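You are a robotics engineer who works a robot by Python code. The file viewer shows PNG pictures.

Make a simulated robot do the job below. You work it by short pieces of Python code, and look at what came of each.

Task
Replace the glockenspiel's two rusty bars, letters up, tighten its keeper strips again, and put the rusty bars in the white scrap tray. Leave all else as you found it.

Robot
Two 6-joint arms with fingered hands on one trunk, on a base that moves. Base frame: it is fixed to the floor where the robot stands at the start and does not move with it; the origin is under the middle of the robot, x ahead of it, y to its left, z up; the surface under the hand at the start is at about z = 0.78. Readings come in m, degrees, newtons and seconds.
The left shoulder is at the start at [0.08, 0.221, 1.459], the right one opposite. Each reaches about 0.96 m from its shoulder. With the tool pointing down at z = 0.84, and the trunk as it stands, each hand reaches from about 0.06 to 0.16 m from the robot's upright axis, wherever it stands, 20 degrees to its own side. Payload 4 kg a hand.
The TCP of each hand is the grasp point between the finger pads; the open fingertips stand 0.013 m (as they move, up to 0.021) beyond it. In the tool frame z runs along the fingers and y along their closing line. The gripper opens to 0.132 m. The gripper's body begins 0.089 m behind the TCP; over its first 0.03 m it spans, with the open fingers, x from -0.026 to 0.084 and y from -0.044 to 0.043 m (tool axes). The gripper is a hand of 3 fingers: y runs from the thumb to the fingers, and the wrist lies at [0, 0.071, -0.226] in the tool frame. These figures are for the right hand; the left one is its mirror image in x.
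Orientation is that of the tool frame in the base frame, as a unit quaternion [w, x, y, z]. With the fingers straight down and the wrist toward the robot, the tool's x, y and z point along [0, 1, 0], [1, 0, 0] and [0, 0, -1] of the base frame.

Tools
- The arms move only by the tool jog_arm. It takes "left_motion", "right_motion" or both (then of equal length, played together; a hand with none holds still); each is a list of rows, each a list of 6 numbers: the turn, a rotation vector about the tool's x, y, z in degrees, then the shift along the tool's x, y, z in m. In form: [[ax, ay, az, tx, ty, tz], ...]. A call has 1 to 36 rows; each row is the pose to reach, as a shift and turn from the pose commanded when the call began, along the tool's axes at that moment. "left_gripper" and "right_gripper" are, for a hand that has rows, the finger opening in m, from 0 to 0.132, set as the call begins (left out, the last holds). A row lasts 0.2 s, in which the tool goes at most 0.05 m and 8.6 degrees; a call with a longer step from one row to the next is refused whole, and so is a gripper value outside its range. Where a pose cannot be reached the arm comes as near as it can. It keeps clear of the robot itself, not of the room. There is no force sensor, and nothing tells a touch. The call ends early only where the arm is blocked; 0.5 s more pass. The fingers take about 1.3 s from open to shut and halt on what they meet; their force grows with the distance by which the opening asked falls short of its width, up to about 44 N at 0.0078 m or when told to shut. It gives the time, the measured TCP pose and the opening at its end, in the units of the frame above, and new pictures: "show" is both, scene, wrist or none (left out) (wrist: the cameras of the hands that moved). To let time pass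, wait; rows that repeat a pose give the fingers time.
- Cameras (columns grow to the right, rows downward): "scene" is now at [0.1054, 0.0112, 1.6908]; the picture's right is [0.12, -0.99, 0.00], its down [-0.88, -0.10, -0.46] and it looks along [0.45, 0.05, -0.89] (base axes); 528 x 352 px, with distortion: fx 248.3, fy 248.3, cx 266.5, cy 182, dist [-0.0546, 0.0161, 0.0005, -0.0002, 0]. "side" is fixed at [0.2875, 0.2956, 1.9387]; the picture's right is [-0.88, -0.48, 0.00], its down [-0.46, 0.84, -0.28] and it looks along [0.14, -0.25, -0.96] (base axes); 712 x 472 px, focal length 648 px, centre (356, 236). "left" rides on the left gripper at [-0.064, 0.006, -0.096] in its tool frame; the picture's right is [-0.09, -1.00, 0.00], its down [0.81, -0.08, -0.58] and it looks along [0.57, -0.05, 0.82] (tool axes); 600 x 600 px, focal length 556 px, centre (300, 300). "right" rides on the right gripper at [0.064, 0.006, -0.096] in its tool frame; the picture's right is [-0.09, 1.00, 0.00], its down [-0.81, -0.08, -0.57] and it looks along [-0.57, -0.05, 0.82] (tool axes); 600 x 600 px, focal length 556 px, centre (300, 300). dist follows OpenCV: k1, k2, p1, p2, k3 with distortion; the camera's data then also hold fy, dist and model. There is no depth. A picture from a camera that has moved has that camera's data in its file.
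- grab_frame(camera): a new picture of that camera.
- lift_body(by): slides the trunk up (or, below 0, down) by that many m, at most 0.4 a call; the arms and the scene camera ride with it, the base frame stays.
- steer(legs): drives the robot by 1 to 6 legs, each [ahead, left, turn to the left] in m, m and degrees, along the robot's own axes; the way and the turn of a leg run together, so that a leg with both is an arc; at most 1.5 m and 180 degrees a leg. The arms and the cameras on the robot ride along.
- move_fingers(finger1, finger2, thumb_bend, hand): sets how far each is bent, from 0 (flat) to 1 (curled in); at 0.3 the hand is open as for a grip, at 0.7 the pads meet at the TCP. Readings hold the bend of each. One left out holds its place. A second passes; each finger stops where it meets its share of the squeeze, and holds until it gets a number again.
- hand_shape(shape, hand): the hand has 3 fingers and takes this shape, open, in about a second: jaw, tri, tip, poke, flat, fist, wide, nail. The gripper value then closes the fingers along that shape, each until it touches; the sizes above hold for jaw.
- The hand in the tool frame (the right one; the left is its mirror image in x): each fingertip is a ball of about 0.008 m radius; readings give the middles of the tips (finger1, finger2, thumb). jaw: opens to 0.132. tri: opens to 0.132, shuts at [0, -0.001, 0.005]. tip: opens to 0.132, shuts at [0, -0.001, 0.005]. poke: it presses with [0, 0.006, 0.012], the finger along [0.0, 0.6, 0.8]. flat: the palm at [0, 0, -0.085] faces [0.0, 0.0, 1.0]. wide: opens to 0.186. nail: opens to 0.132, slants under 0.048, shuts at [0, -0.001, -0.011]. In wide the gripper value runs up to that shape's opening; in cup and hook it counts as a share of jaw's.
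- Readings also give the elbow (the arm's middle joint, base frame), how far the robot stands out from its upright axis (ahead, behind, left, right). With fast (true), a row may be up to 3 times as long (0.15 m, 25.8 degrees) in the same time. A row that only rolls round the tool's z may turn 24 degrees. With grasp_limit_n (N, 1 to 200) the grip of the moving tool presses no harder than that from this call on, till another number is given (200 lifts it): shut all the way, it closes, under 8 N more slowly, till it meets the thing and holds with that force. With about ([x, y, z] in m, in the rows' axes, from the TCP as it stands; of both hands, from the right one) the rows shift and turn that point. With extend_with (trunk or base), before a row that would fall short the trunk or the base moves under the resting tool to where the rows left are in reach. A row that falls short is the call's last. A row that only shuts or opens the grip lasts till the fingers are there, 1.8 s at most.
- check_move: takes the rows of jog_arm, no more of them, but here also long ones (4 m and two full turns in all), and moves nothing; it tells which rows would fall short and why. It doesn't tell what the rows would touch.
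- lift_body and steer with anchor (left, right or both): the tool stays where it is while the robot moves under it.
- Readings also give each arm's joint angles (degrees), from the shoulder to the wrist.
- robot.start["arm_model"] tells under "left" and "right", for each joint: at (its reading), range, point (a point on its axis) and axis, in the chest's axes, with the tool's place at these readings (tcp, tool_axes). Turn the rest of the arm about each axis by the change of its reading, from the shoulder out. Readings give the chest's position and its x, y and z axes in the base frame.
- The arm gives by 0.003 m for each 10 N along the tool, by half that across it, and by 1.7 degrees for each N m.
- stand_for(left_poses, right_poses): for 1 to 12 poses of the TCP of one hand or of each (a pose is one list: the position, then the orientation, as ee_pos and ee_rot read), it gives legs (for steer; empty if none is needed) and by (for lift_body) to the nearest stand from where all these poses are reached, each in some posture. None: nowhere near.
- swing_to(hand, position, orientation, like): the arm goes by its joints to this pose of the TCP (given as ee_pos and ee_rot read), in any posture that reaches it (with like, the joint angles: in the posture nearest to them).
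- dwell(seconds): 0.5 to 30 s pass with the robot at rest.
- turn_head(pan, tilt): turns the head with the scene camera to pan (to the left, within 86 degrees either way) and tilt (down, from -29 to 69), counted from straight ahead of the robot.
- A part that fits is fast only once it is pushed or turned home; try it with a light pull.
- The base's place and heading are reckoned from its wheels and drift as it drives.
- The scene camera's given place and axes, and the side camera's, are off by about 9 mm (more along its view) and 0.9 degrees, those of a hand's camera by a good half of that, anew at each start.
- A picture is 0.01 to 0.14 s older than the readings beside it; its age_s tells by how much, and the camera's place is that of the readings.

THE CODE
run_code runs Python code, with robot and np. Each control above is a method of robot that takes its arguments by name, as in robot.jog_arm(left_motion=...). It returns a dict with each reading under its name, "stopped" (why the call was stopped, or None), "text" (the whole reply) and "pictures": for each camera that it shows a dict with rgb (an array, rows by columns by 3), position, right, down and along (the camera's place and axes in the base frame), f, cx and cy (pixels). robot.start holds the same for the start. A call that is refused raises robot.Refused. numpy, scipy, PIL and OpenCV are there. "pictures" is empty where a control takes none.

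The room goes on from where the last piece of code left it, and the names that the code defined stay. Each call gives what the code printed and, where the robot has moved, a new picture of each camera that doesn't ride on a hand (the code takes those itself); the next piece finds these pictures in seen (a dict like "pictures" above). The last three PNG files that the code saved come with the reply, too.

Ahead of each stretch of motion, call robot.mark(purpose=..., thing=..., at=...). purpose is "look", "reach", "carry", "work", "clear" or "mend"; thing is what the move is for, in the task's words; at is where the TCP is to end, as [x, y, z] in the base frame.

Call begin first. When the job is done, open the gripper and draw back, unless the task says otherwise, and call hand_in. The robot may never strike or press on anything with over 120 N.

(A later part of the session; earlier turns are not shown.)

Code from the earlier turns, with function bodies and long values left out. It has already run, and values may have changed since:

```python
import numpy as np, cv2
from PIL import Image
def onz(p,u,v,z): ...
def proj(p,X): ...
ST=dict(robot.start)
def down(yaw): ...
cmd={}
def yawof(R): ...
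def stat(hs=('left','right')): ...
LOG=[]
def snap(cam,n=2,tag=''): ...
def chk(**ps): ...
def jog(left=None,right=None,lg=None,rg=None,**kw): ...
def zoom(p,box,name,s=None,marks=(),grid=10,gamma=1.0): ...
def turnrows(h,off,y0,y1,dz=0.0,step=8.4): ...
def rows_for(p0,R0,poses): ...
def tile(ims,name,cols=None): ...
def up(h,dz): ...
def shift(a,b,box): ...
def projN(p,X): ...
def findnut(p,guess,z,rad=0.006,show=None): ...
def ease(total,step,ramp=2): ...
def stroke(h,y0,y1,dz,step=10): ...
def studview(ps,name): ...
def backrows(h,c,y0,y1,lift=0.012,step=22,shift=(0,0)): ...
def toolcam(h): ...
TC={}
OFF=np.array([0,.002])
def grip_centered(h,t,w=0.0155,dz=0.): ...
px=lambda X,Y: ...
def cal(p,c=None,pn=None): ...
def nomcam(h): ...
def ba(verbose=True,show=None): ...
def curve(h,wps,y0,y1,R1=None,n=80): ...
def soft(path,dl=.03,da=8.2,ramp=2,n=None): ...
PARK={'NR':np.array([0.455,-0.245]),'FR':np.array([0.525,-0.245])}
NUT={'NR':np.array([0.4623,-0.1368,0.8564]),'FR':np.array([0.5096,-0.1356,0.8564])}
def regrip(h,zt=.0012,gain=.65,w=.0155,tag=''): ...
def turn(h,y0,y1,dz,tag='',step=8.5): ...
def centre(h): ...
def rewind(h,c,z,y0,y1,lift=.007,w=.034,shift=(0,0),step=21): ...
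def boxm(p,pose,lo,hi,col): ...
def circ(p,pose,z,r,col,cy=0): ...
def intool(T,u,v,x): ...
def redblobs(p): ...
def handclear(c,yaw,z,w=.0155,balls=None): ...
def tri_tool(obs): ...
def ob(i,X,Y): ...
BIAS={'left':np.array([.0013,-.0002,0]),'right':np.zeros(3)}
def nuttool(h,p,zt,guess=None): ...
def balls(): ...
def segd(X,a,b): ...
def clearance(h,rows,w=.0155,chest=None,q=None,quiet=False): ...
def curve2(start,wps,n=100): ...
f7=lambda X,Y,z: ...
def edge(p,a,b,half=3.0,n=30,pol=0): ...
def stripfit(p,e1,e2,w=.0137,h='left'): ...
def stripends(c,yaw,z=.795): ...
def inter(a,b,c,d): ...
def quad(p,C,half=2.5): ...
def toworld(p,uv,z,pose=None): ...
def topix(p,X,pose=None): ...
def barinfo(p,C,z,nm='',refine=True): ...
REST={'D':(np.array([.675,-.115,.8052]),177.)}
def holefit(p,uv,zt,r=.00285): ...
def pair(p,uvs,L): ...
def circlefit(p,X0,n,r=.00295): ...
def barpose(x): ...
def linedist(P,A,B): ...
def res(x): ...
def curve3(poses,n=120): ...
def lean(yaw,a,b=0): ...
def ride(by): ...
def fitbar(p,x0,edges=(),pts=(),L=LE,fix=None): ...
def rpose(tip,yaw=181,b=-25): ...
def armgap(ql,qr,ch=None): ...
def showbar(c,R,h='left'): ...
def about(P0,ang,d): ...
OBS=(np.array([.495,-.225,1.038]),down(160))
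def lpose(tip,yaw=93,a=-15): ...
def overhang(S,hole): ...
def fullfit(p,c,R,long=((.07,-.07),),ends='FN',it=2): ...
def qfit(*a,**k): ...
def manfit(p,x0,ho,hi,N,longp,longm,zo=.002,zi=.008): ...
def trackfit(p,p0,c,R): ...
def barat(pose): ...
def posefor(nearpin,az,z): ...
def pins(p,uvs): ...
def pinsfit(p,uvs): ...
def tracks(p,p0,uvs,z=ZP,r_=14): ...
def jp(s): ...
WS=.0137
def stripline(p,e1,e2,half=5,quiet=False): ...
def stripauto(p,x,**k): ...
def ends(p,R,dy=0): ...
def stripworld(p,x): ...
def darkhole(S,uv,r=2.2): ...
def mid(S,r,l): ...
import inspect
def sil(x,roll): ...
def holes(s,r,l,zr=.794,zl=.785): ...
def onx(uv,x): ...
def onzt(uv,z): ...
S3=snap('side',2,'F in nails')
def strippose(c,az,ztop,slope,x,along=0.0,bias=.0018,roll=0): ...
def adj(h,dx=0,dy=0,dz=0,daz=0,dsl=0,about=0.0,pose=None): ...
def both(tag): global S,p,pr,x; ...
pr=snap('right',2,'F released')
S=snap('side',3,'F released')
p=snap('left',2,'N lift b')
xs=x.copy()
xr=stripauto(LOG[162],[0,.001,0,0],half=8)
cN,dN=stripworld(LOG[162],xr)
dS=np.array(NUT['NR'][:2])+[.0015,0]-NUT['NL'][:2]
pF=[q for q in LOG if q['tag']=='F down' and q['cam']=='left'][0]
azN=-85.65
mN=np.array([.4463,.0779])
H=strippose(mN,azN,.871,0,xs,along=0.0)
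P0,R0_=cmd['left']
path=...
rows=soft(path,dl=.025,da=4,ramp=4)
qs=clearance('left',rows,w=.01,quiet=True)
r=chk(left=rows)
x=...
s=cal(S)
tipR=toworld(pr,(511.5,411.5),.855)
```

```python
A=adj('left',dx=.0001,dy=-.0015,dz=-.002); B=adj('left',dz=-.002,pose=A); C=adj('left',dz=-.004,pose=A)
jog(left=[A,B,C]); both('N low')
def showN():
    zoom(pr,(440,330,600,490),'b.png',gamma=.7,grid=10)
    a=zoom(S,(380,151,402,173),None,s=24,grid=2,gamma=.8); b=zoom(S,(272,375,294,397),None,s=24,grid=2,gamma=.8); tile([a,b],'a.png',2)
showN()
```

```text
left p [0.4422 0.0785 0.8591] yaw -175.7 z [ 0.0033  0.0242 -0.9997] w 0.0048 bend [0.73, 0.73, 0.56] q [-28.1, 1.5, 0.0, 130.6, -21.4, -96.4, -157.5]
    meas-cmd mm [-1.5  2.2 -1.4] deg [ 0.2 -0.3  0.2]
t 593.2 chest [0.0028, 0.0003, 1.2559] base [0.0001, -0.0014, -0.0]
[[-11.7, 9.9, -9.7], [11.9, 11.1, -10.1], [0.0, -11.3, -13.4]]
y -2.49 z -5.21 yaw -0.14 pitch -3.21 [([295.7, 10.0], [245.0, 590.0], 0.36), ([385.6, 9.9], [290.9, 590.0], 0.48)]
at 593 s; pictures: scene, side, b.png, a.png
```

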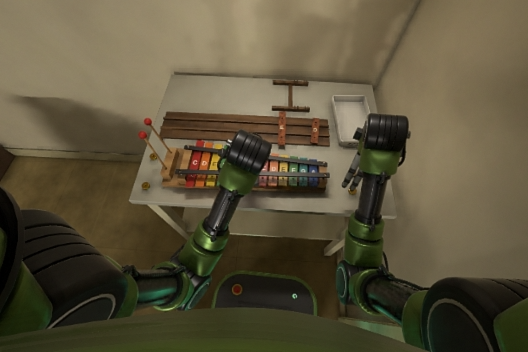

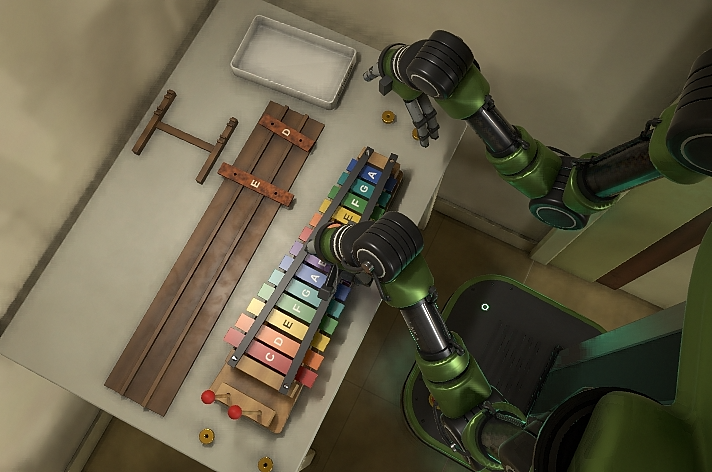

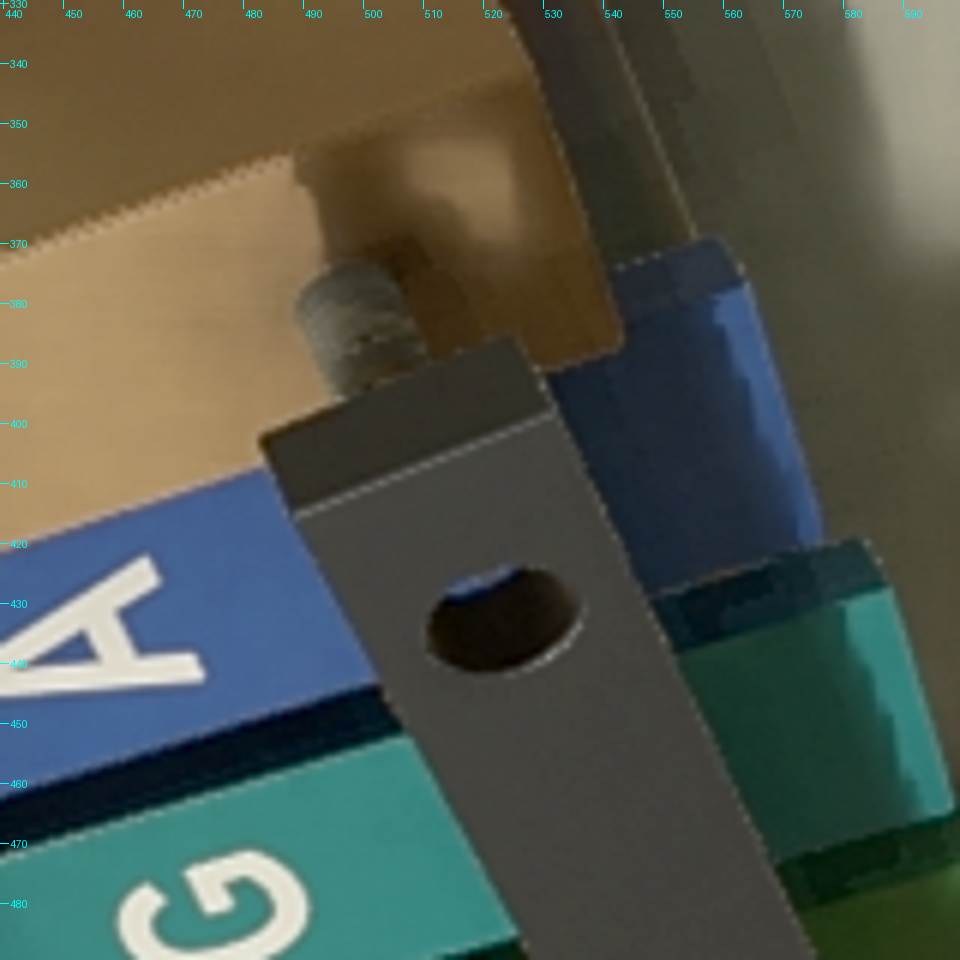

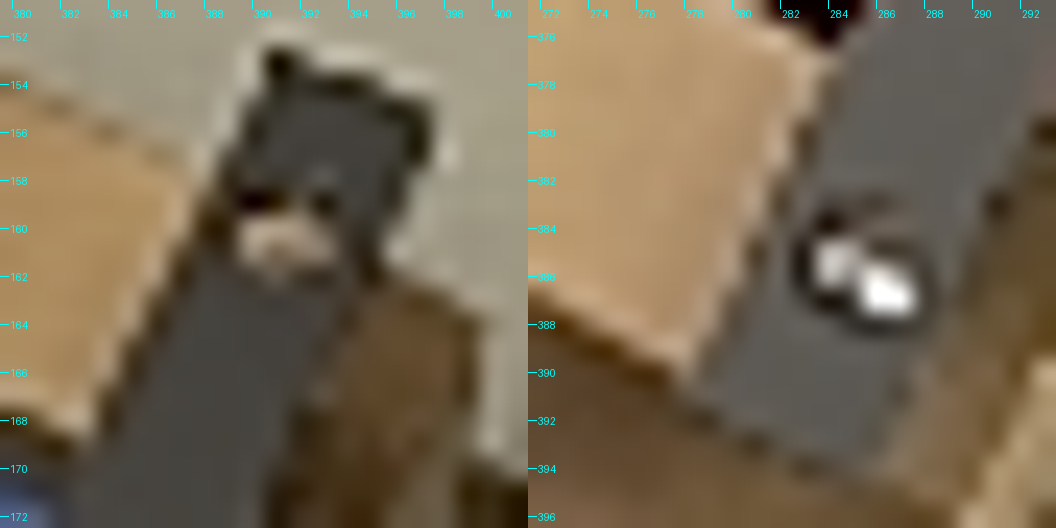

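```python
s=cal(S)
for z in(.862,.864,.866,.868):
    A,B=toworld(pr,(488.7,415.6),z),toworld(pr,(531.7,398.3),z); h_=toworld(pr,(523.3,432.7),z)
    print(z,'w %.1f'%(np.linalg.norm(A-B)*1e3),np.round((h_-tipR)[:2]*1e3,1),'side',np.round((onz(s,391.3,160.2,z)-onz(s,390.7,162.7,.855))[:2]*1e3,1))
for z in(.856,.86,.864): print(z,np.round((onz(s,285.2,385.6,z)-onz(s,284.4,385.4,.855))[:2]*1e3,1))
Sp=[q for q in LOG if q['tag']=='N hover' and q['cam']=='side'][0]
a=zoom(Sp,(270,368,300,398),None,s=18,grid=2,gamma=.8); b=zoom(S,(270,368,300,398),None,s=18,grid=2,gamma=.8); d=zoom(LOG[146],(270,368,300,398),None,s=18,grid=2,gamma=.8); tile([a,b,d],'a.png')
```

```text
0.862 w 13.7 [-0.9  2.9] side [ 0.2 -2. ]
0.864 w 13.5 [-0.8  0.3] side [-0.1 -1.2]
0.866 w 13.3 [-0.7 -2.2] side [-0.4 -0.4]
0.868 w 13.0 [-0.6 -4.8] side [-0.8  0.5]
0.856 [-1.4 -0.4]
0.86 [-1.9 -0.3]
0.864 [-2.5 -0.3]
at 593 s; pictures: a.png
```

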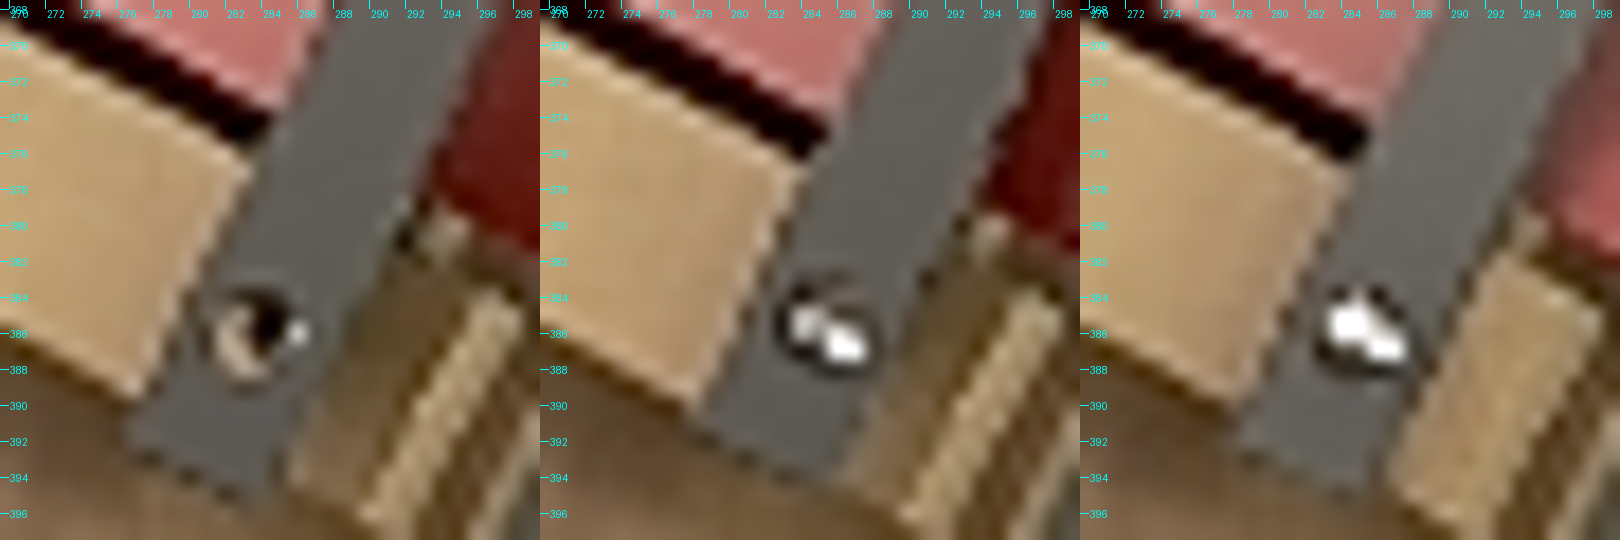

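```python
A=adj('left',dx=.0009,dy=.0005,daz=-.1,dz=-.0005)
rows=[A]+[adj('left',dz=-.0095*t,dsl=-.45*min(1,1.5*t),pose=A) for t in(.2,.45,.75,1)]
jog(left=rows); both('N in'); showN()
```

```text
left p [0.4426 0.0792 0.8493] yaw -176.0 z [ 0.0003  0.0326 -0.9995] w 0.0048 bend [0.73, 0.73, 0.56] q [-28.1, 0.8, 0.0, 129.6, -21.4, -95.0, -157.4]
    meas-cmd mm [-2.   2.4 -1.2] deg [ 0.2 -0.1 -0. ]
t 594.7 chest [0.0027, 0.0002, 1.2559] base [0.0001, -0.0014, -0.0]
[[-11.7, 9.9, -9.7], [11.9, 11.1, -10.1], [0.0, -11.3, -13.4]]
y -2.62 z -5.26 yaw -0.18 pitch -2.00 [([296.5, 10.1], [245.5, 590.0], 0.27), ([387.4, 10.3], [290.4, 589.9], 0.18)]
at 595 s; pictures: scene, side, b.png, a.png
```

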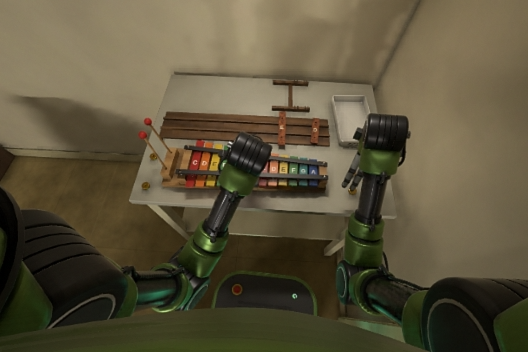

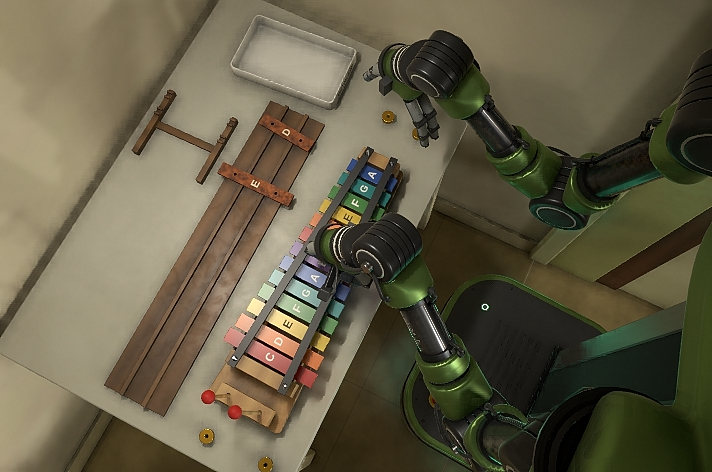

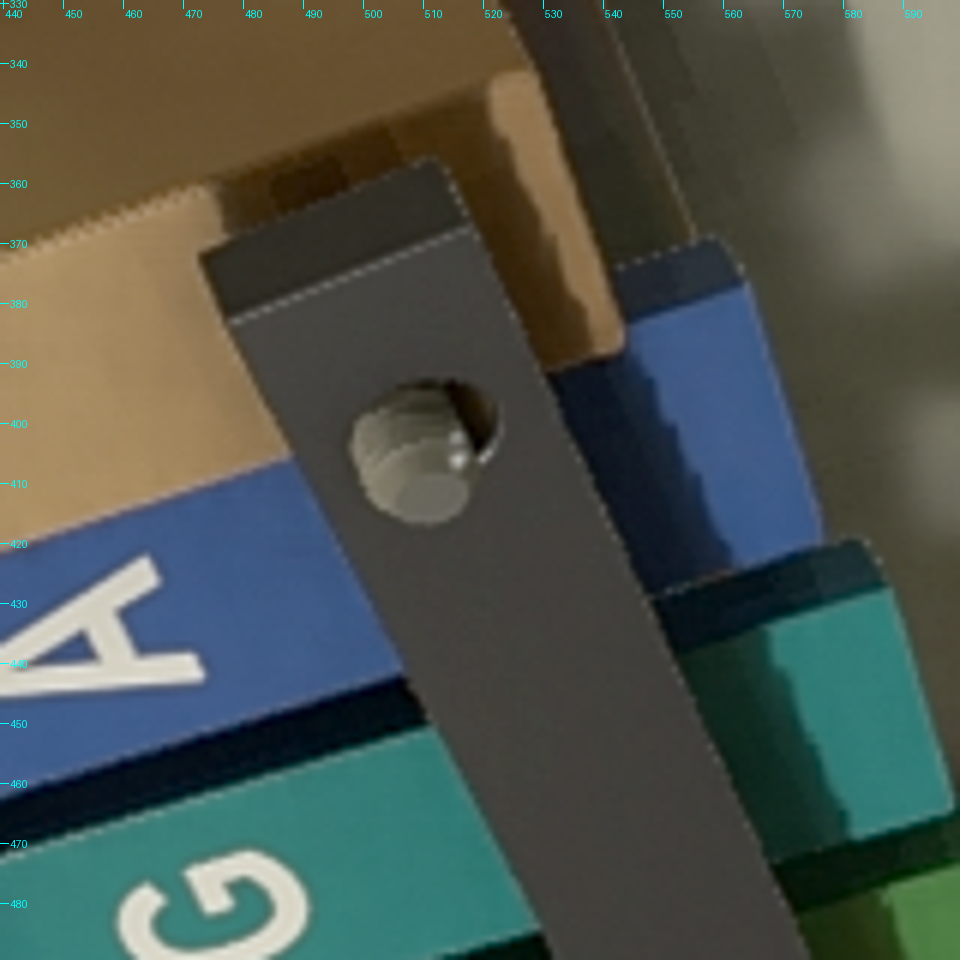

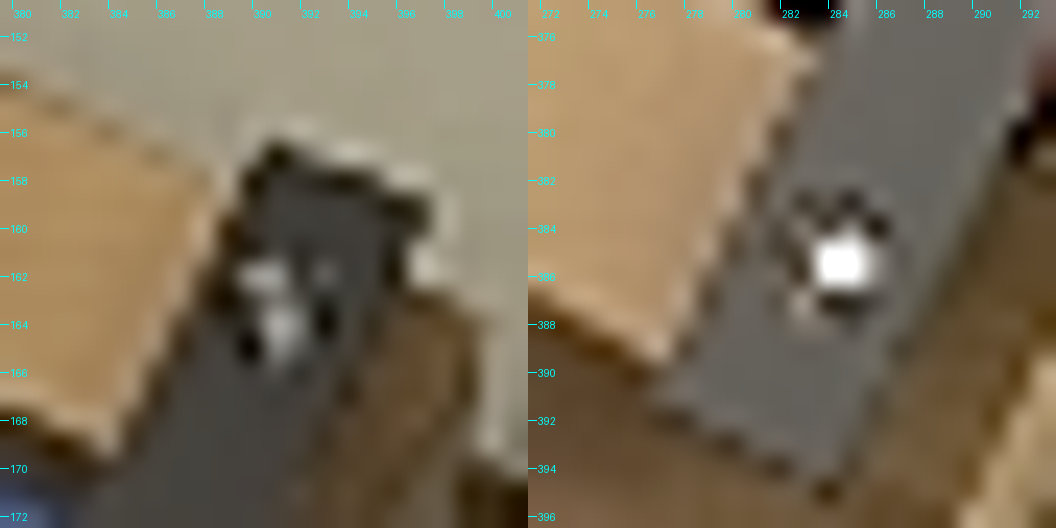

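```python
A=adj('left',daz=.22,dz=-.001)
rows=[A]+[adj('left',dz=-.0095*t,pose=A) for t in(.2,.45,.75,.92,1)]
jog(left=rows); both('N down'); showN()
```

```text
left p [0.4422 0.0779 0.8393] yaw -176.0 z [ 0.0017  0.0312 -0.9995] w 0.0053 bend [0.73, 0.74, 0.56] q [-28.2, 0.0, 0.0, 128.6, -21.4, -93.3, -156.7]
    meas-cmd mm [-2.4  1.1 -0.7] deg [ 0.1 -0.2 -0.3]
t 596.2 chest [0.0024, 0.0003, 1.256] base [0.0001, -0.0014, -0.0]
[[-12.8, 10.2, -10.9], [11.9, 11.1, -10.1], [0.0, -11.3, -13.4]]
y -2.75 z -5.44 yaw -0.15 pitch -3.60 [([297.5, 10.1], [245.9, 590.0], 0.49), ([387.2, 9.9], [292.2, 590.3], 0.25)]
at 596 s; pictures: scene, side, b.png, a.png
```

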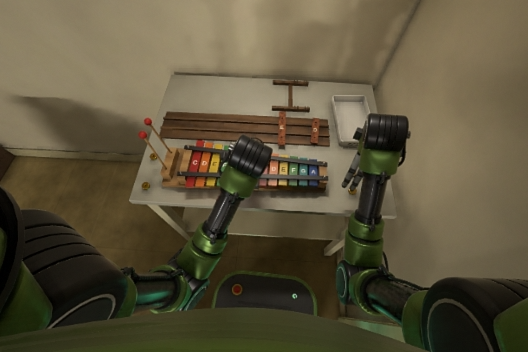

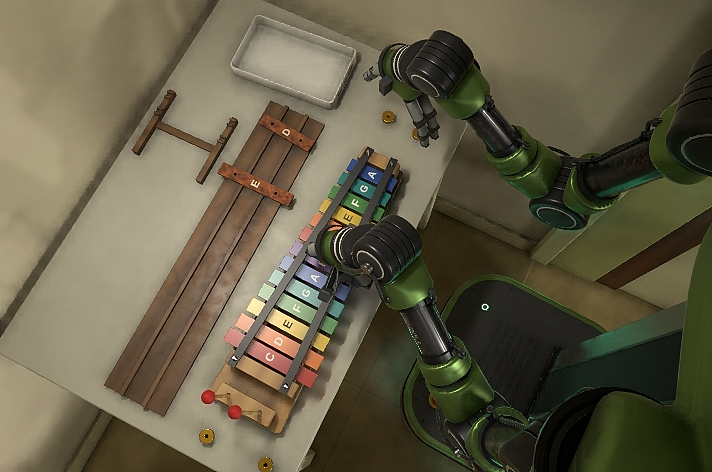

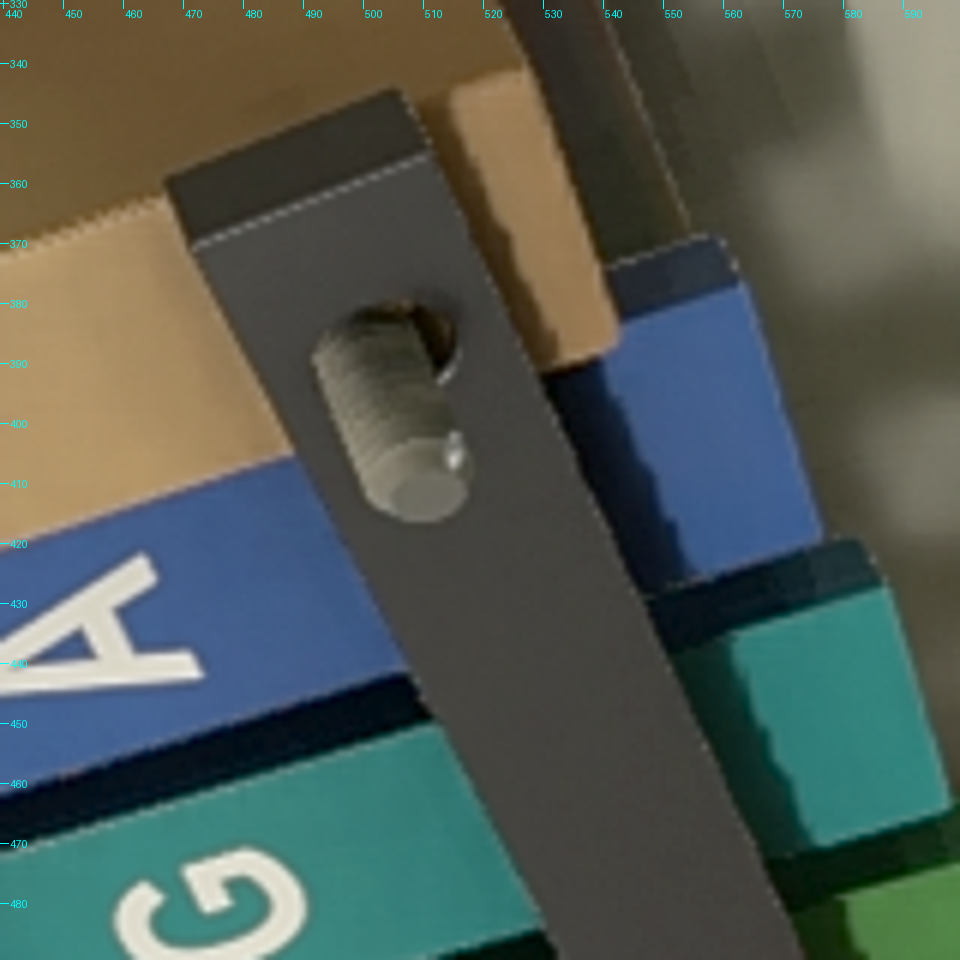

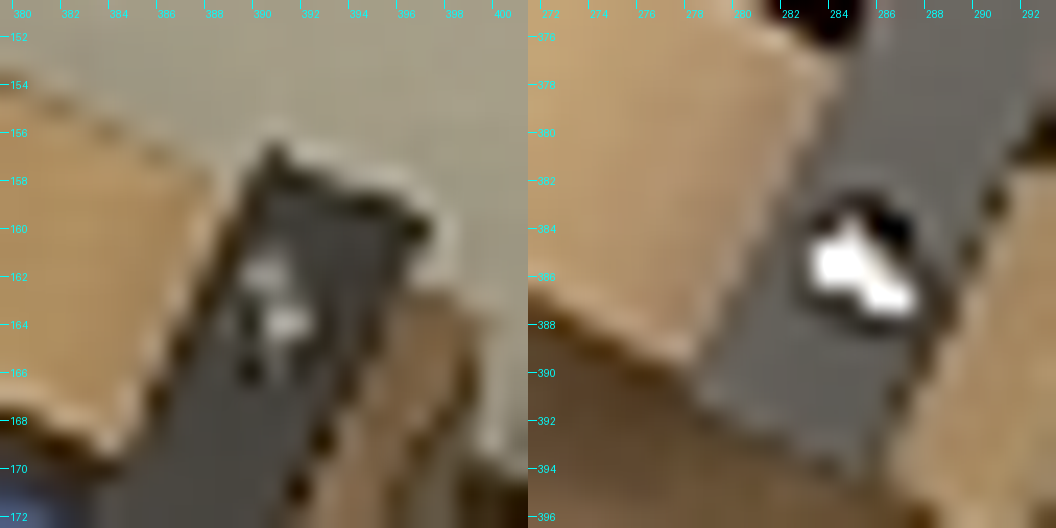

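```python
rows=[adj('left',dx=.0004*t,dy=.0005*t,daz=.1*t,dz=-.0018*t,dsl=-.45*t) for t in(.5,1)]
jog(left=rows)
robot.mark(purpose='clear',thing='near keeper strip',at=list(cmd['left'][0]+[0,0,.02]))
jog(left=[cmd['left']]*2+[up('left',d) for d in(.003,.011,.02)],lg=.025)
p=snap('left',2,'N released'); pr=snap('right',2,'N released'); S=snap('side',3,'N released'); stat()
zoom(pr,(310,320,570,480),'b.png',gamma=.7,grid=10)
a=zoom(S,(380,151,402,173),None,s=24,grid=2,gamma=.8); b=zoom(S,(272,375,294,397),None,s=24,grid=2,gamma=.8)
a0=zoom(LOG[146],(380,151,402,173),None,s=24,grid=2,gamma=.8); b0=zoom(LOG[146],(272,375,294,397),None,s=24,grid=2,gamma=.8); tile([a,b,a0,b0],'a.png',2)
Image.fromarray(p['rgb']).save('c.png')
```

```text
left p [0.4423 0.0789 0.8554] yaw -175.5 z [-0.0001  0.0382 -0.9993] w 0.0248 bend [0.68, 0.68, 0.48] q [-28.5, 1.8, 0.0, 130.0, -22.3, -96.6, -157.6]
    meas-cmd mm [-2.7  1.6 -2.8] deg [ 0.1 -0.2  0.1]
right p [ 0.4961 -0.2256  0.8852] yaw 160.0 z [-0.0061 -0.0018 -1.    ] w 0.1402 bend [0.24, 0.24, 0.26] q [-3.5, 7.5, 0.0, 129.0, -15.1, -98.7, -164.0]
    meas-cmd mm [ 1.1 -0.6  0.2] deg [-0.1  0.3  0. ]
t 599.1 chest [0.0028, 0.0002, 1.2559] base [0.0001, -0.0014, -0.0]
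at 599 s; pictures: scene, side, b.png, a.png, c.png
```

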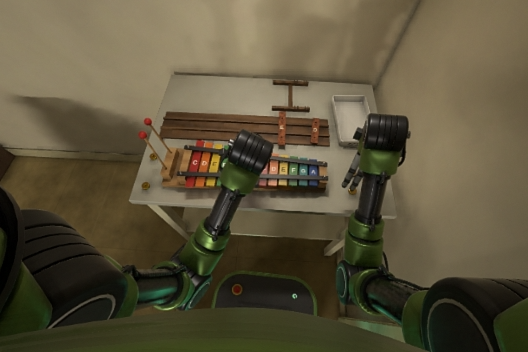

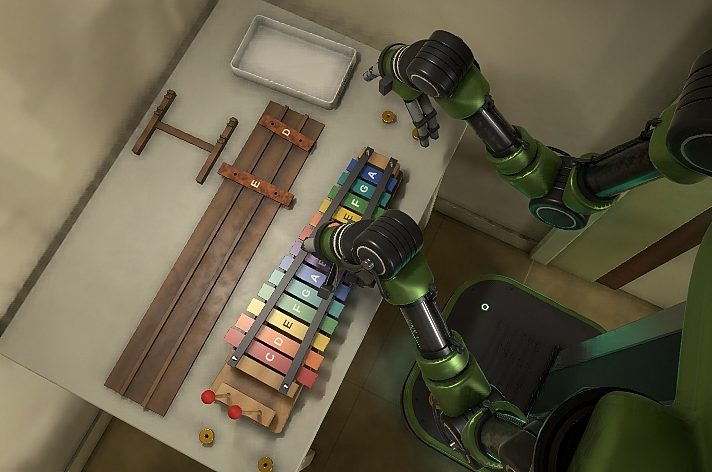

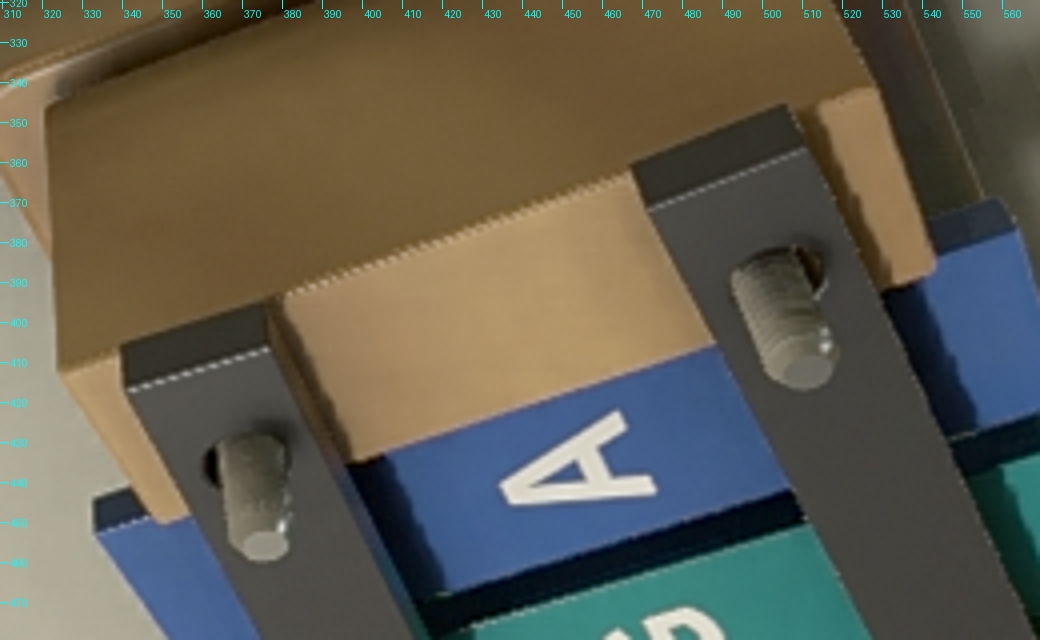

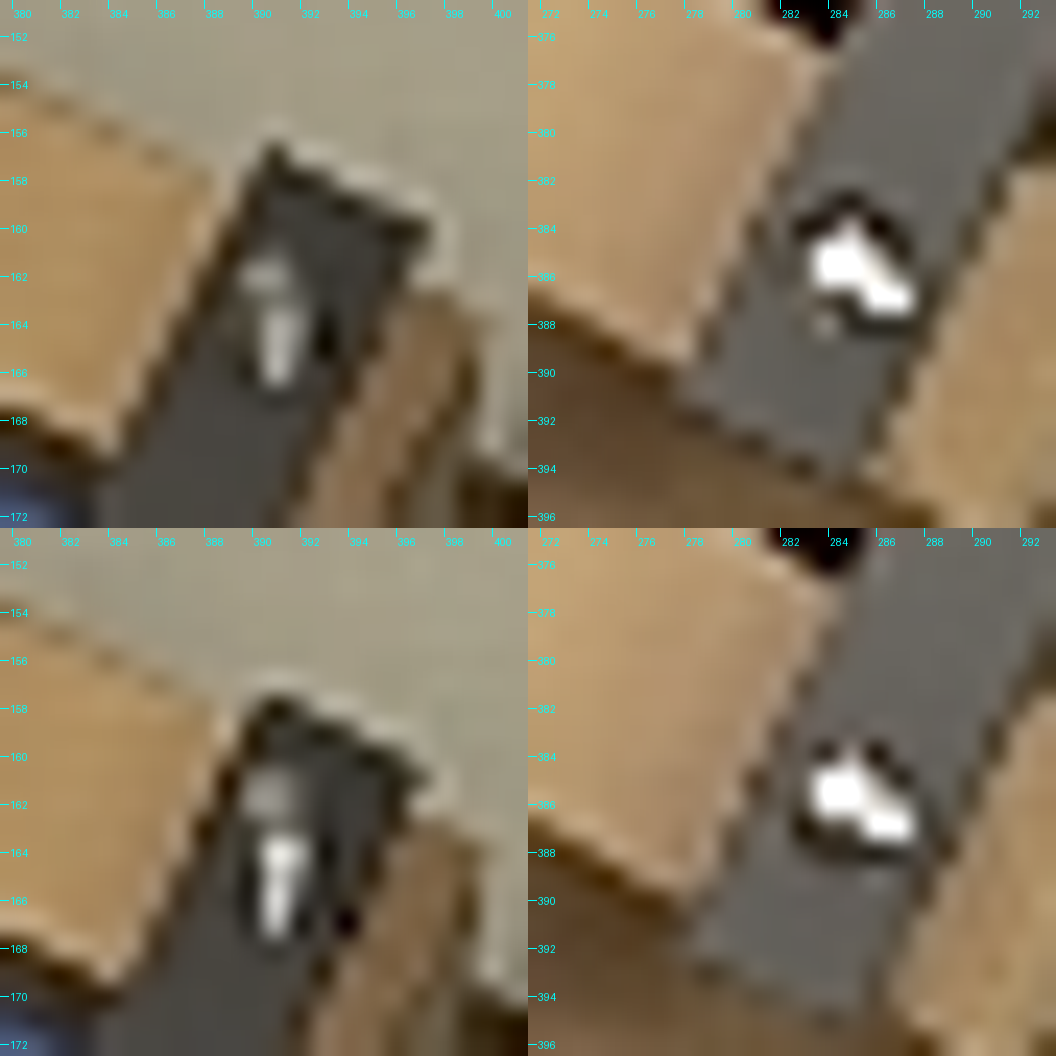

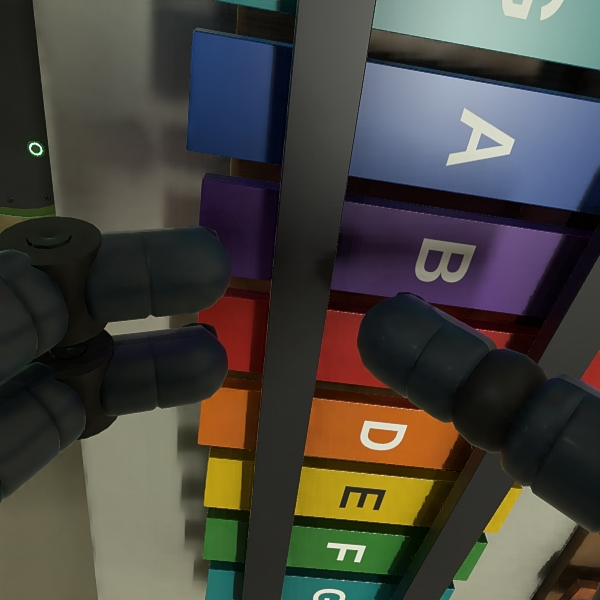

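```python
for z in(.842,.843,.844,.845,.846):
    print(z,np.round((toworld(pr,(370.5,436),z)-toworld(pr,(374.7,455.6),.855))[:2]*1e3,1),np.round((toworld(pr,(503.3,389.5),z)-toworld(pr,(510.3,411),.855))[:2]*1e3,1))
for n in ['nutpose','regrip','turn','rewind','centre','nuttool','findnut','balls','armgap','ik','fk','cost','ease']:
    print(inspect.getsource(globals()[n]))
print(PARK,NUT,REST,OBS,OFF)
print([(i,q['cam'],q['tag']) for i,q in enumerate(LOG[:150]) if q['cam'] in('left','right')])
```

```text
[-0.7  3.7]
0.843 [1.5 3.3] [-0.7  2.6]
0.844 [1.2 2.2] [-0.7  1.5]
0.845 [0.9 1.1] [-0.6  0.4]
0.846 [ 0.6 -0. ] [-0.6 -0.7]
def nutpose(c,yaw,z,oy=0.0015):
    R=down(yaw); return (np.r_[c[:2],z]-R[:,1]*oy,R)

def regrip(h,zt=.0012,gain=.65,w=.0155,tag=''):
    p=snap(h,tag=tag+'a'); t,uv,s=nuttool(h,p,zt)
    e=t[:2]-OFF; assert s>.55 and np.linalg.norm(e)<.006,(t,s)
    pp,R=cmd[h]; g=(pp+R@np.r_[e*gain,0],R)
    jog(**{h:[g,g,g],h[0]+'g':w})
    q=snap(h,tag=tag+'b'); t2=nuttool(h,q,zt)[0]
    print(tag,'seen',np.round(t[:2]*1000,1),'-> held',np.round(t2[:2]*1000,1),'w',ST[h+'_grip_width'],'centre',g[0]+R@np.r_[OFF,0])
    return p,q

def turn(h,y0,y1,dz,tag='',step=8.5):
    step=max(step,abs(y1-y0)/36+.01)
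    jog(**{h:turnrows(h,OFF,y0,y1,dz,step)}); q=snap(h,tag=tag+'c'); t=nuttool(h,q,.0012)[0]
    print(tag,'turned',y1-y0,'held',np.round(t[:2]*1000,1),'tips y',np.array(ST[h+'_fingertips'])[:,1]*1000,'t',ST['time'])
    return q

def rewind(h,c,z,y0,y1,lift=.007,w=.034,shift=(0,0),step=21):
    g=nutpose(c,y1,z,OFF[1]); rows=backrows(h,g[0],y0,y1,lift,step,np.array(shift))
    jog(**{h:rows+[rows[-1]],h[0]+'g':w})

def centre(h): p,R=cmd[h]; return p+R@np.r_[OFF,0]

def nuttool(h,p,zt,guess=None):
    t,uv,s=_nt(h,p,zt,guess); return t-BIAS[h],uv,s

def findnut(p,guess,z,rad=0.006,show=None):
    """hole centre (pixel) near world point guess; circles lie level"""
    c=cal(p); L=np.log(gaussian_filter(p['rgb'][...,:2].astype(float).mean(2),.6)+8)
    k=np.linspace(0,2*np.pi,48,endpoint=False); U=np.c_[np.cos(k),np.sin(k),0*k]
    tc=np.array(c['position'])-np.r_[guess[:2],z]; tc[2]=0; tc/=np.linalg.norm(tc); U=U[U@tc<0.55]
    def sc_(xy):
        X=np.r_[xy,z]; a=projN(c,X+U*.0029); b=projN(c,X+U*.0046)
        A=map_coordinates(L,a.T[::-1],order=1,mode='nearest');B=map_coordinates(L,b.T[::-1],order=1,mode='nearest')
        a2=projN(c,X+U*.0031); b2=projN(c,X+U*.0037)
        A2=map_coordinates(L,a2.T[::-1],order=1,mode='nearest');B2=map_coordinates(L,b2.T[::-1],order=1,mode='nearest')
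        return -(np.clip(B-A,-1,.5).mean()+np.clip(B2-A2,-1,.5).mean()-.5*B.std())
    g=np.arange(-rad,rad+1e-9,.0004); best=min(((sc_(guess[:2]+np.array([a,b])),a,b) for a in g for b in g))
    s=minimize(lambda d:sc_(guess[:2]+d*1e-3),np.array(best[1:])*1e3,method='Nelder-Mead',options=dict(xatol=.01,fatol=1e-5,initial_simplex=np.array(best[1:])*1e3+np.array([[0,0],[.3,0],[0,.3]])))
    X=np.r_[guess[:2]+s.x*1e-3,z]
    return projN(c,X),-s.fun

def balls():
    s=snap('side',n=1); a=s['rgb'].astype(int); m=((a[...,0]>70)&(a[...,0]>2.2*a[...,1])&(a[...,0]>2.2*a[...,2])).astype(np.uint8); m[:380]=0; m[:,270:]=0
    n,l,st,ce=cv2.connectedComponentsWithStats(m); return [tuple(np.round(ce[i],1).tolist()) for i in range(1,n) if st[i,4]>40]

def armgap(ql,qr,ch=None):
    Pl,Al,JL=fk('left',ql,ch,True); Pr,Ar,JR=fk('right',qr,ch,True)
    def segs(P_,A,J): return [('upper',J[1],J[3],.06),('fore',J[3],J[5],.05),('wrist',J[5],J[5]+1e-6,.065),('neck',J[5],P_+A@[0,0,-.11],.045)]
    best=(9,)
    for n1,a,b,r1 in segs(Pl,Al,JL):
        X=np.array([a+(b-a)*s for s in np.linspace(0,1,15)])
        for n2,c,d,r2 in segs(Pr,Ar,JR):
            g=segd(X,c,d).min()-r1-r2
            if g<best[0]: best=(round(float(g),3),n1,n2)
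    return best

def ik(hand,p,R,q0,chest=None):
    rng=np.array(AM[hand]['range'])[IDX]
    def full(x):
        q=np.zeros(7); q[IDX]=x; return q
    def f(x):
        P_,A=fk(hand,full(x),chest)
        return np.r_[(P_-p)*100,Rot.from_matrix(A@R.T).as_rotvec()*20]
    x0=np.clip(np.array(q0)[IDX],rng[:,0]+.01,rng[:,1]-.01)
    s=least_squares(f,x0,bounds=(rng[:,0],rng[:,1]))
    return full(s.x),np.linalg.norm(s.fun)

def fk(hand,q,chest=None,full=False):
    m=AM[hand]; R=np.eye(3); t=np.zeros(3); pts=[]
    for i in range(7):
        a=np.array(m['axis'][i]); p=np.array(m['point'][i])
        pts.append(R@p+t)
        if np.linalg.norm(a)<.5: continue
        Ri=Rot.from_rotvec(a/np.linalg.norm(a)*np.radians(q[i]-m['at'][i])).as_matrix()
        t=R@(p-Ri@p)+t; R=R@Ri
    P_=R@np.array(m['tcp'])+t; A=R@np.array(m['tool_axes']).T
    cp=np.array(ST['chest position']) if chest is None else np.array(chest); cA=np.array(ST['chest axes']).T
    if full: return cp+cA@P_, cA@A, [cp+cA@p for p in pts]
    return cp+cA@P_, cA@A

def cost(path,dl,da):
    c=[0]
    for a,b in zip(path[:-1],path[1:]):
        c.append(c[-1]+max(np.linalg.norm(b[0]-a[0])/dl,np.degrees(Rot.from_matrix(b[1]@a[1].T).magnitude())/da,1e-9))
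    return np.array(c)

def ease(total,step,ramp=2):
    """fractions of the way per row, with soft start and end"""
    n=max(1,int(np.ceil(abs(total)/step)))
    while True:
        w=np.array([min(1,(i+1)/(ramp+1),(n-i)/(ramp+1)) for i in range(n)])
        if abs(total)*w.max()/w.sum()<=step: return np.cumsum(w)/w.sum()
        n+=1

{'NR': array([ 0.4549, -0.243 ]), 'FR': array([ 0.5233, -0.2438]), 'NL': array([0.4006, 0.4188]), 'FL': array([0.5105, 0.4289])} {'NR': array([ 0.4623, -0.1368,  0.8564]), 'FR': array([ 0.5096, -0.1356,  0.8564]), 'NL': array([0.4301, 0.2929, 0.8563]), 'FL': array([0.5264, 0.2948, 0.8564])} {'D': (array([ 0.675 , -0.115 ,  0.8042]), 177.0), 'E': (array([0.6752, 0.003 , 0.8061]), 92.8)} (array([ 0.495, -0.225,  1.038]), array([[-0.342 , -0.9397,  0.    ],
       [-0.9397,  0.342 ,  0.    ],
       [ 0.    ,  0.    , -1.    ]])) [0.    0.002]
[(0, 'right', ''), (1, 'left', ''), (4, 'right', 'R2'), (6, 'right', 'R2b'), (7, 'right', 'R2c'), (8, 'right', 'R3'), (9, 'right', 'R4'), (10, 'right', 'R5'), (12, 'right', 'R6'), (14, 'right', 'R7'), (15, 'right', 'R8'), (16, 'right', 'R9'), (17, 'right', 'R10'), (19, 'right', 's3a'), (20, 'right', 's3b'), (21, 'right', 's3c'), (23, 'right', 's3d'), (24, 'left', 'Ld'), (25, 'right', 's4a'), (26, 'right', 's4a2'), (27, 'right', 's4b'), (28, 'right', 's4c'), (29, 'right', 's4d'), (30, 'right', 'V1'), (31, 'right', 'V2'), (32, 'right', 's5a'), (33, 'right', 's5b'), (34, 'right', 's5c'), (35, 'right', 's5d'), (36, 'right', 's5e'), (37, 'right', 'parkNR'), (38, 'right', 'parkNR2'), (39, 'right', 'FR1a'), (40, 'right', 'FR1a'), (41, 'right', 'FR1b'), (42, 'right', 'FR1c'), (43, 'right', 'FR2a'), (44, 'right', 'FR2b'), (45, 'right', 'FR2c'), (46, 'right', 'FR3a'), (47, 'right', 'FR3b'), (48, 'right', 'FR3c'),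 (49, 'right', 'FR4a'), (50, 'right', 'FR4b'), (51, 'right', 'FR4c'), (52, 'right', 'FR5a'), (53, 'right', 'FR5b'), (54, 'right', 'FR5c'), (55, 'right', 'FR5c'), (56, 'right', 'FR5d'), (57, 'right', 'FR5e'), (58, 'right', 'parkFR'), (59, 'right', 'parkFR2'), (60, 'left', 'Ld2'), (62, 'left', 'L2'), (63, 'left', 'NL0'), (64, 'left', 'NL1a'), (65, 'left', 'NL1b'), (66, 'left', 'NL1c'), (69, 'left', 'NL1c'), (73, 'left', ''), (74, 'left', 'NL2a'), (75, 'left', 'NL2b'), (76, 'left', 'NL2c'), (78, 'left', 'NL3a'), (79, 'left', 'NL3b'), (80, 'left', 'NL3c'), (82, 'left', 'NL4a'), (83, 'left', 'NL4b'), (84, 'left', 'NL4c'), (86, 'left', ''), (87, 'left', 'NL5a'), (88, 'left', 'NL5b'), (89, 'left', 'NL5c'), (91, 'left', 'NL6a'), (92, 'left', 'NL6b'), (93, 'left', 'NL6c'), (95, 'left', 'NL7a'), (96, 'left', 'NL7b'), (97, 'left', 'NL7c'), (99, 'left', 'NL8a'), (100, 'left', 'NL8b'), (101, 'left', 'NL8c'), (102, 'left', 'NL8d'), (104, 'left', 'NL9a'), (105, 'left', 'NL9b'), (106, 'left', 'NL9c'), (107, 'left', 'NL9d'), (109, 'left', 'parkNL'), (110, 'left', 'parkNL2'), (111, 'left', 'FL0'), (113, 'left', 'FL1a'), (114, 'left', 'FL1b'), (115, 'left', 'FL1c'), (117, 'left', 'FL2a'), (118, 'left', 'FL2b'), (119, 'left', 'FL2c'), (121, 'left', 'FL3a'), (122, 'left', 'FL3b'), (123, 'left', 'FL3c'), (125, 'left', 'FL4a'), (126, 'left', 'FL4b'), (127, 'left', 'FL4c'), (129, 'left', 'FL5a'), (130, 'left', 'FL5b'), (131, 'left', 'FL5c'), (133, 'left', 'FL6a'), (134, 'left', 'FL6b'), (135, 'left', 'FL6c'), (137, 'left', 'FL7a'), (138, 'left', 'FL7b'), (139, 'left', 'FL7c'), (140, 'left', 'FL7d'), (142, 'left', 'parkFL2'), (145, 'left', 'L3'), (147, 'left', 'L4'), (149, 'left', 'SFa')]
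at 599 s; pictures: none, as the robot has not moved
```

```python
print(BIAS)
for i in list(range(27,60))+list(range(60,66))+list(range(95,116))+list(range(133,143)):
    q=LOG[i]
    if q['cam'] in('left','right'):
        pp,R=q['cmd']; print(i,q['tag'],np.round(pp+R@np.r_[OFF,0],4),'yaw %.0f'%yawof(R),'measz %.4f'%q['tcp'][0][2],np.round(q['tips'][:,1:]*1e3).astype(int).tolist())
ims=[zoom(LOG[i],(170,130,440,400),None,s=1.5,gamma=.7,grid=0) for i in(39,41,54,55,56,57,58,59)]; tile(ims,'a.png',4)
```

```text
{'left': array([ 0.0013, -0.0002,  0.    ]), 'right': array([0., 0., 0.])}
27 s4b [ 0.462  -0.1388  0.8597] yaw -150 measz 0.8597 [[16, 4], [16, 5], [-18, 3]]
28 s4c [ 0.462  -0.1388  0.8615] yaw 150 measz 0.8617 [[15, 5], [15, 5], [-17, 4]]
29 s4d [ 0.462  -0.1388  0.864 ] yaw 150 measz 0.8630 [[15, 4], [15, 5], [-17, 4]]
30 V1 [ 0.4637 -0.1358  0.8715] yaw 90 measz 0.8722 [[25, 5], [25, 5], [-26, 4]]
31 V2 [ 0.4637 -0.1398  0.8715] yaw -90 measz 0.8706 [[25, 5], [25, 5], [-26, 4]]
32 s5a [ 0.462  -0.1388  0.8605] yaw -150 measz 0.8610 [[25, 5], [25, 5], [-26, 4]]
33 s5b [ 0.4623 -0.1361  0.8605] yaw -150 measz 0.8608 [[16, 5], [13, 3], [-17, 3]]
34 s5c [ 0.4623 -0.1361  0.8617] yaw 150 measz 0.8627 [[16, 5], [13, 3], [-17, 3]]
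35 s5d [ 0.4623 -0.1361  0.8647] yaw 150 measz 0.8643 [[16, 5], [13, 3], [-17, 3]]
36 s5e [ 0.4623 -0.1361  0.8687] yaw 150 measz 0.8686 [[16, 5], [13, 3], [-17, 3]]
37 parkNR [ 0.4557 -0.2431  0.7935] yaw 70 measz 0.7943 [[16, 5], [13, 3], [-17, 3]]
38 parkNR2 [ 0.4557 -0.2431  0.7935] yaw 70 measz 0.7940 [[22, 4], [21, 4], [-22, 3]]
39 FR1a [ 0.5096 -0.1356  0.858 ] yaw -20 measz 0.8574 [[26, 6], [27, 5], [-28, 5]]
40 FR1a [ 0.5096 -0.1356  0.858 ] yaw -20 measz 0.8574 [[26, 6], [27, 5], [-28, 5]]
41 FR1b [ 0.5095 -0.1375  0.858 ] yaw -20 measz 0.8561 [[15, 5], [17, 5], [-15, 3]]
42 FR1c [ 0.5095 -0.1375  0.8585] yaw -180 measz 0.8591 [[15, 5], [16, 5], [-16, 4]]
43 FR2a [ 0.5095 -0.1375  0.8581] yaw -155 measz 0.8593 [[24, 5], [25, 4], [-26, 4]]
44 FR2b [ 0.5101 -0.1376  0.8581] yaw -155 measz 0.8571 [[15, 3], [14, 4], [-16, 3]]
45 FR2c [ 0.5101 -0.1376  0.8591] yaw -180 measz 0.8590 [[15, 3], [14, 4], [-16, 3]]
46 FR3a [ 0.5101 -0.1376  0.859 ] yaw -155 measz 0.8595 [[24, 5], [25, 6], [-26, 4]]
47 FR3b [ 0.5101 -0.1368  0.859 ] yaw -155 measz 0.8585 [[15, 4], [16, 5], [-16, 3]]
48 FR3c [ 0.5101 -0.1368  0.86  ] yaw -180 measz 0.8600 [[15, 4], [14, 4], [-16, 3]]
49 FR4a [ 0.5101 -0.1368  0.8599] yaw -155 measz 0.8599 [[25, 6], [25, 5], [-26, 5]]
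50 FR4b [ 0.5098 -0.1363  0.8599] yaw -155 measz 0.8587 [[16, 5], [16, 4], [-16, 3]]
51 FR4c [ 0.5098 -0.1363  0.8609] yaw -180 measz 0.8597 [[16, 4], [12, 4], [-15, 2]]
52 FR5a [ 0.5098 -0.1363  0.8605] yaw -155 measz 0.8608 [[25, 5], [26, 5], [-26, 4]]
53 FR5b [ 0.5094 -0.1359  0.8605] yaw -155 measz 0.8601 [[14, 4], [15, 5], [-15, 3]]
54 FR5c [ 0.5094 -0.1359  0.863 ] yaw -45 measz 0.8610 [[14, 4], [14, 4], [-15, 3]]
55 FR5c [ 0.5094 -0.1359  0.8635] yaw 150 measz 0.8647 [[15, 5], [15, 5], [-15, 3]]
56 FR5d [ 0.5094 -0.1359  0.8675] yaw 150 measz 0.8678 [[15, 5], [15, 5], [-15, 3]]
57 FR5e [ 0.5094 -0.1359  0.8785] yaw 150 measz 0.8771 [[15, 5], [15, 4], [-15, 3]]
58 parkFR [ 0.5231 -0.2443  0.7945] yaw 160 measz 0.7950 [[15, 5], [15, 4], [-15, 3]]
59 parkFR2 [ 0.5231 -0.2443  0.8645] yaw 160 measz 0.8643 [[25, 5], [26, 5], [-26, 4]]
60 Ld2 [0.4484 0.2851 1.051 ] yaw -100 measz 1.0515 [[28, 4], [28, 6], [-30, 4]]
62 L2 [0.4296 0.2811 0.88  ] yaw -72 measz 0.8794 [[24, 5], [24, 4], [-25, 4]]
63 NL0 [0.4301 0.2929 0.8582] yaw -72 measz 0.8587 [[24, 5], [24, 4], [-25, 4]]
64 NL1a [0.4301 0.2929 0.8582] yaw -72 measz 0.8587 [[24, 5], [24, 4], [-25, 4]]
65 NL1b [0.4303 0.2937 0.8582] yaw -72 measz 0.8580 [[16, 4], [14, 3], [-16, 2]]
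95 NL7a [0.4292 0.2928 0.8607] yaw -80 measz 0.8613 [[23, 6], [23, 6], [-24, 4]]
96 NL7b [0.4292 0.2928 0.8607] yaw -80 measz 0.8607 [[15, 5], [15, 5], [-15, 4]]
97 NL7c [0.4292 0.2928 0.8612] yaw 107 measz 0.8615 [[15, 5], [15, 4], [-15, 4]]
99 NL8a [0.4292 0.2928 0.8612] yaw -80 measz 0.8609 [[22, 4], [21, 5], [-24, 4]]
100 NL8b [0.4295 0.2927 0.8612] yaw -80 measz 0.8604 [[16, 6], [18, 5], [-16, 3]]
101 NL8c [0.4295 0.2927 0.8617] yaw 107 measz 0.8617 [[16, 6], [15, 5], [-16, 4]]
102 NL8d [0.4295 0.2927 0.8652] yaw 107 measz 0.8651 [[16, 6], [15, 5], [-16, 4]]
104 NL9a [0.4295 0.2927 0.8615] yaw -35 measz 0.8615 [[22, 5], [22, 5], [-24, 3]]
105 NL9b [0.4296 0.2929 0.8615] yaw -35 measz 0.8597 [[14, 4], [15, 4], [-15, 2]]
106 NL9c [0.4296 0.2929 0.8625] yaw 105 measz 0.8634 [[14, 4], [15, 4], [-15, 2]]
107 NL9d [0.4296 0.2929 0.866 ] yaw 105 measz 0.8678 [[14, 4], [15, 4], [-15, 2]]
109 parkNL [0.4001 0.4185 0.7948] yaw 165 measz 0.7945 [[14, 4], [15, 4], [-15, 2]]
110 parkNL2 [0.4001 0.4185 0.8068] yaw 165 measz 0.8068 [[24, 5], [23, 5], [-26, 3]]
111 FL0 [0.5264 0.2948 0.858 ] yaw -36 measz 0.8568 [[24, 5], [23, 5], [-26, 3]]
113 FL1a [0.5264 0.2948 0.858 ] yaw -36 measz 0.8568 [[24, 5], [23, 5], [-26, 3]]
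114 FL1b [0.5266 0.295  0.858 ] yaw -36 measz 0.8555 [[21, 6], [13, 3], [-14, 2]]
115 FL1c [0.5266 0.295  0.8586] yaw 166 measz 0.8574 [[15, 4], [13, 3], [-14, 2]]
133 FL6a [0.5259 0.2945 0.8606] yaw -48 measz 0.8601 [[22, 6], [22, 6], [-23, 4]]
134 FL6b [0.5264 0.2947 0.8606] yaw -48 measz 0.8597 [[17, 4], [17, 4], [-15, 4]]
135 FL6c [0.5264 0.2947 0.8612] yaw 168 measz 0.8611 [[15, 4], [16, 4], [-15, 4]]
137 FL7a [0.5264 0.2947 0.8612] yaw -48 measz 0.8620 [[22, 5], [22, 5], [-23, 5]]
138 FL7b [0.5263 0.2942 0.8612] yaw -48 measz 0.8614 [[16, 4], [15, 4], [-16, 3]]
139 FL7c [0.5263 0.2942 0.8624] yaw 168 measz 0.8617 [[14, 3], [15, 4], [-14, 2]]
140 FL7d [0.5263 0.2942 0.8654] yaw 168 measz 0.8642 [[14, 3], [15, 4], [-14, 2]]
142 parkFL2 [0.5101 0.4275 0.8068] yaw 165 measz 0.8086 [[24, 5], [24, 6], [-24, 4]]
at 599 s; pictures: a.png
```

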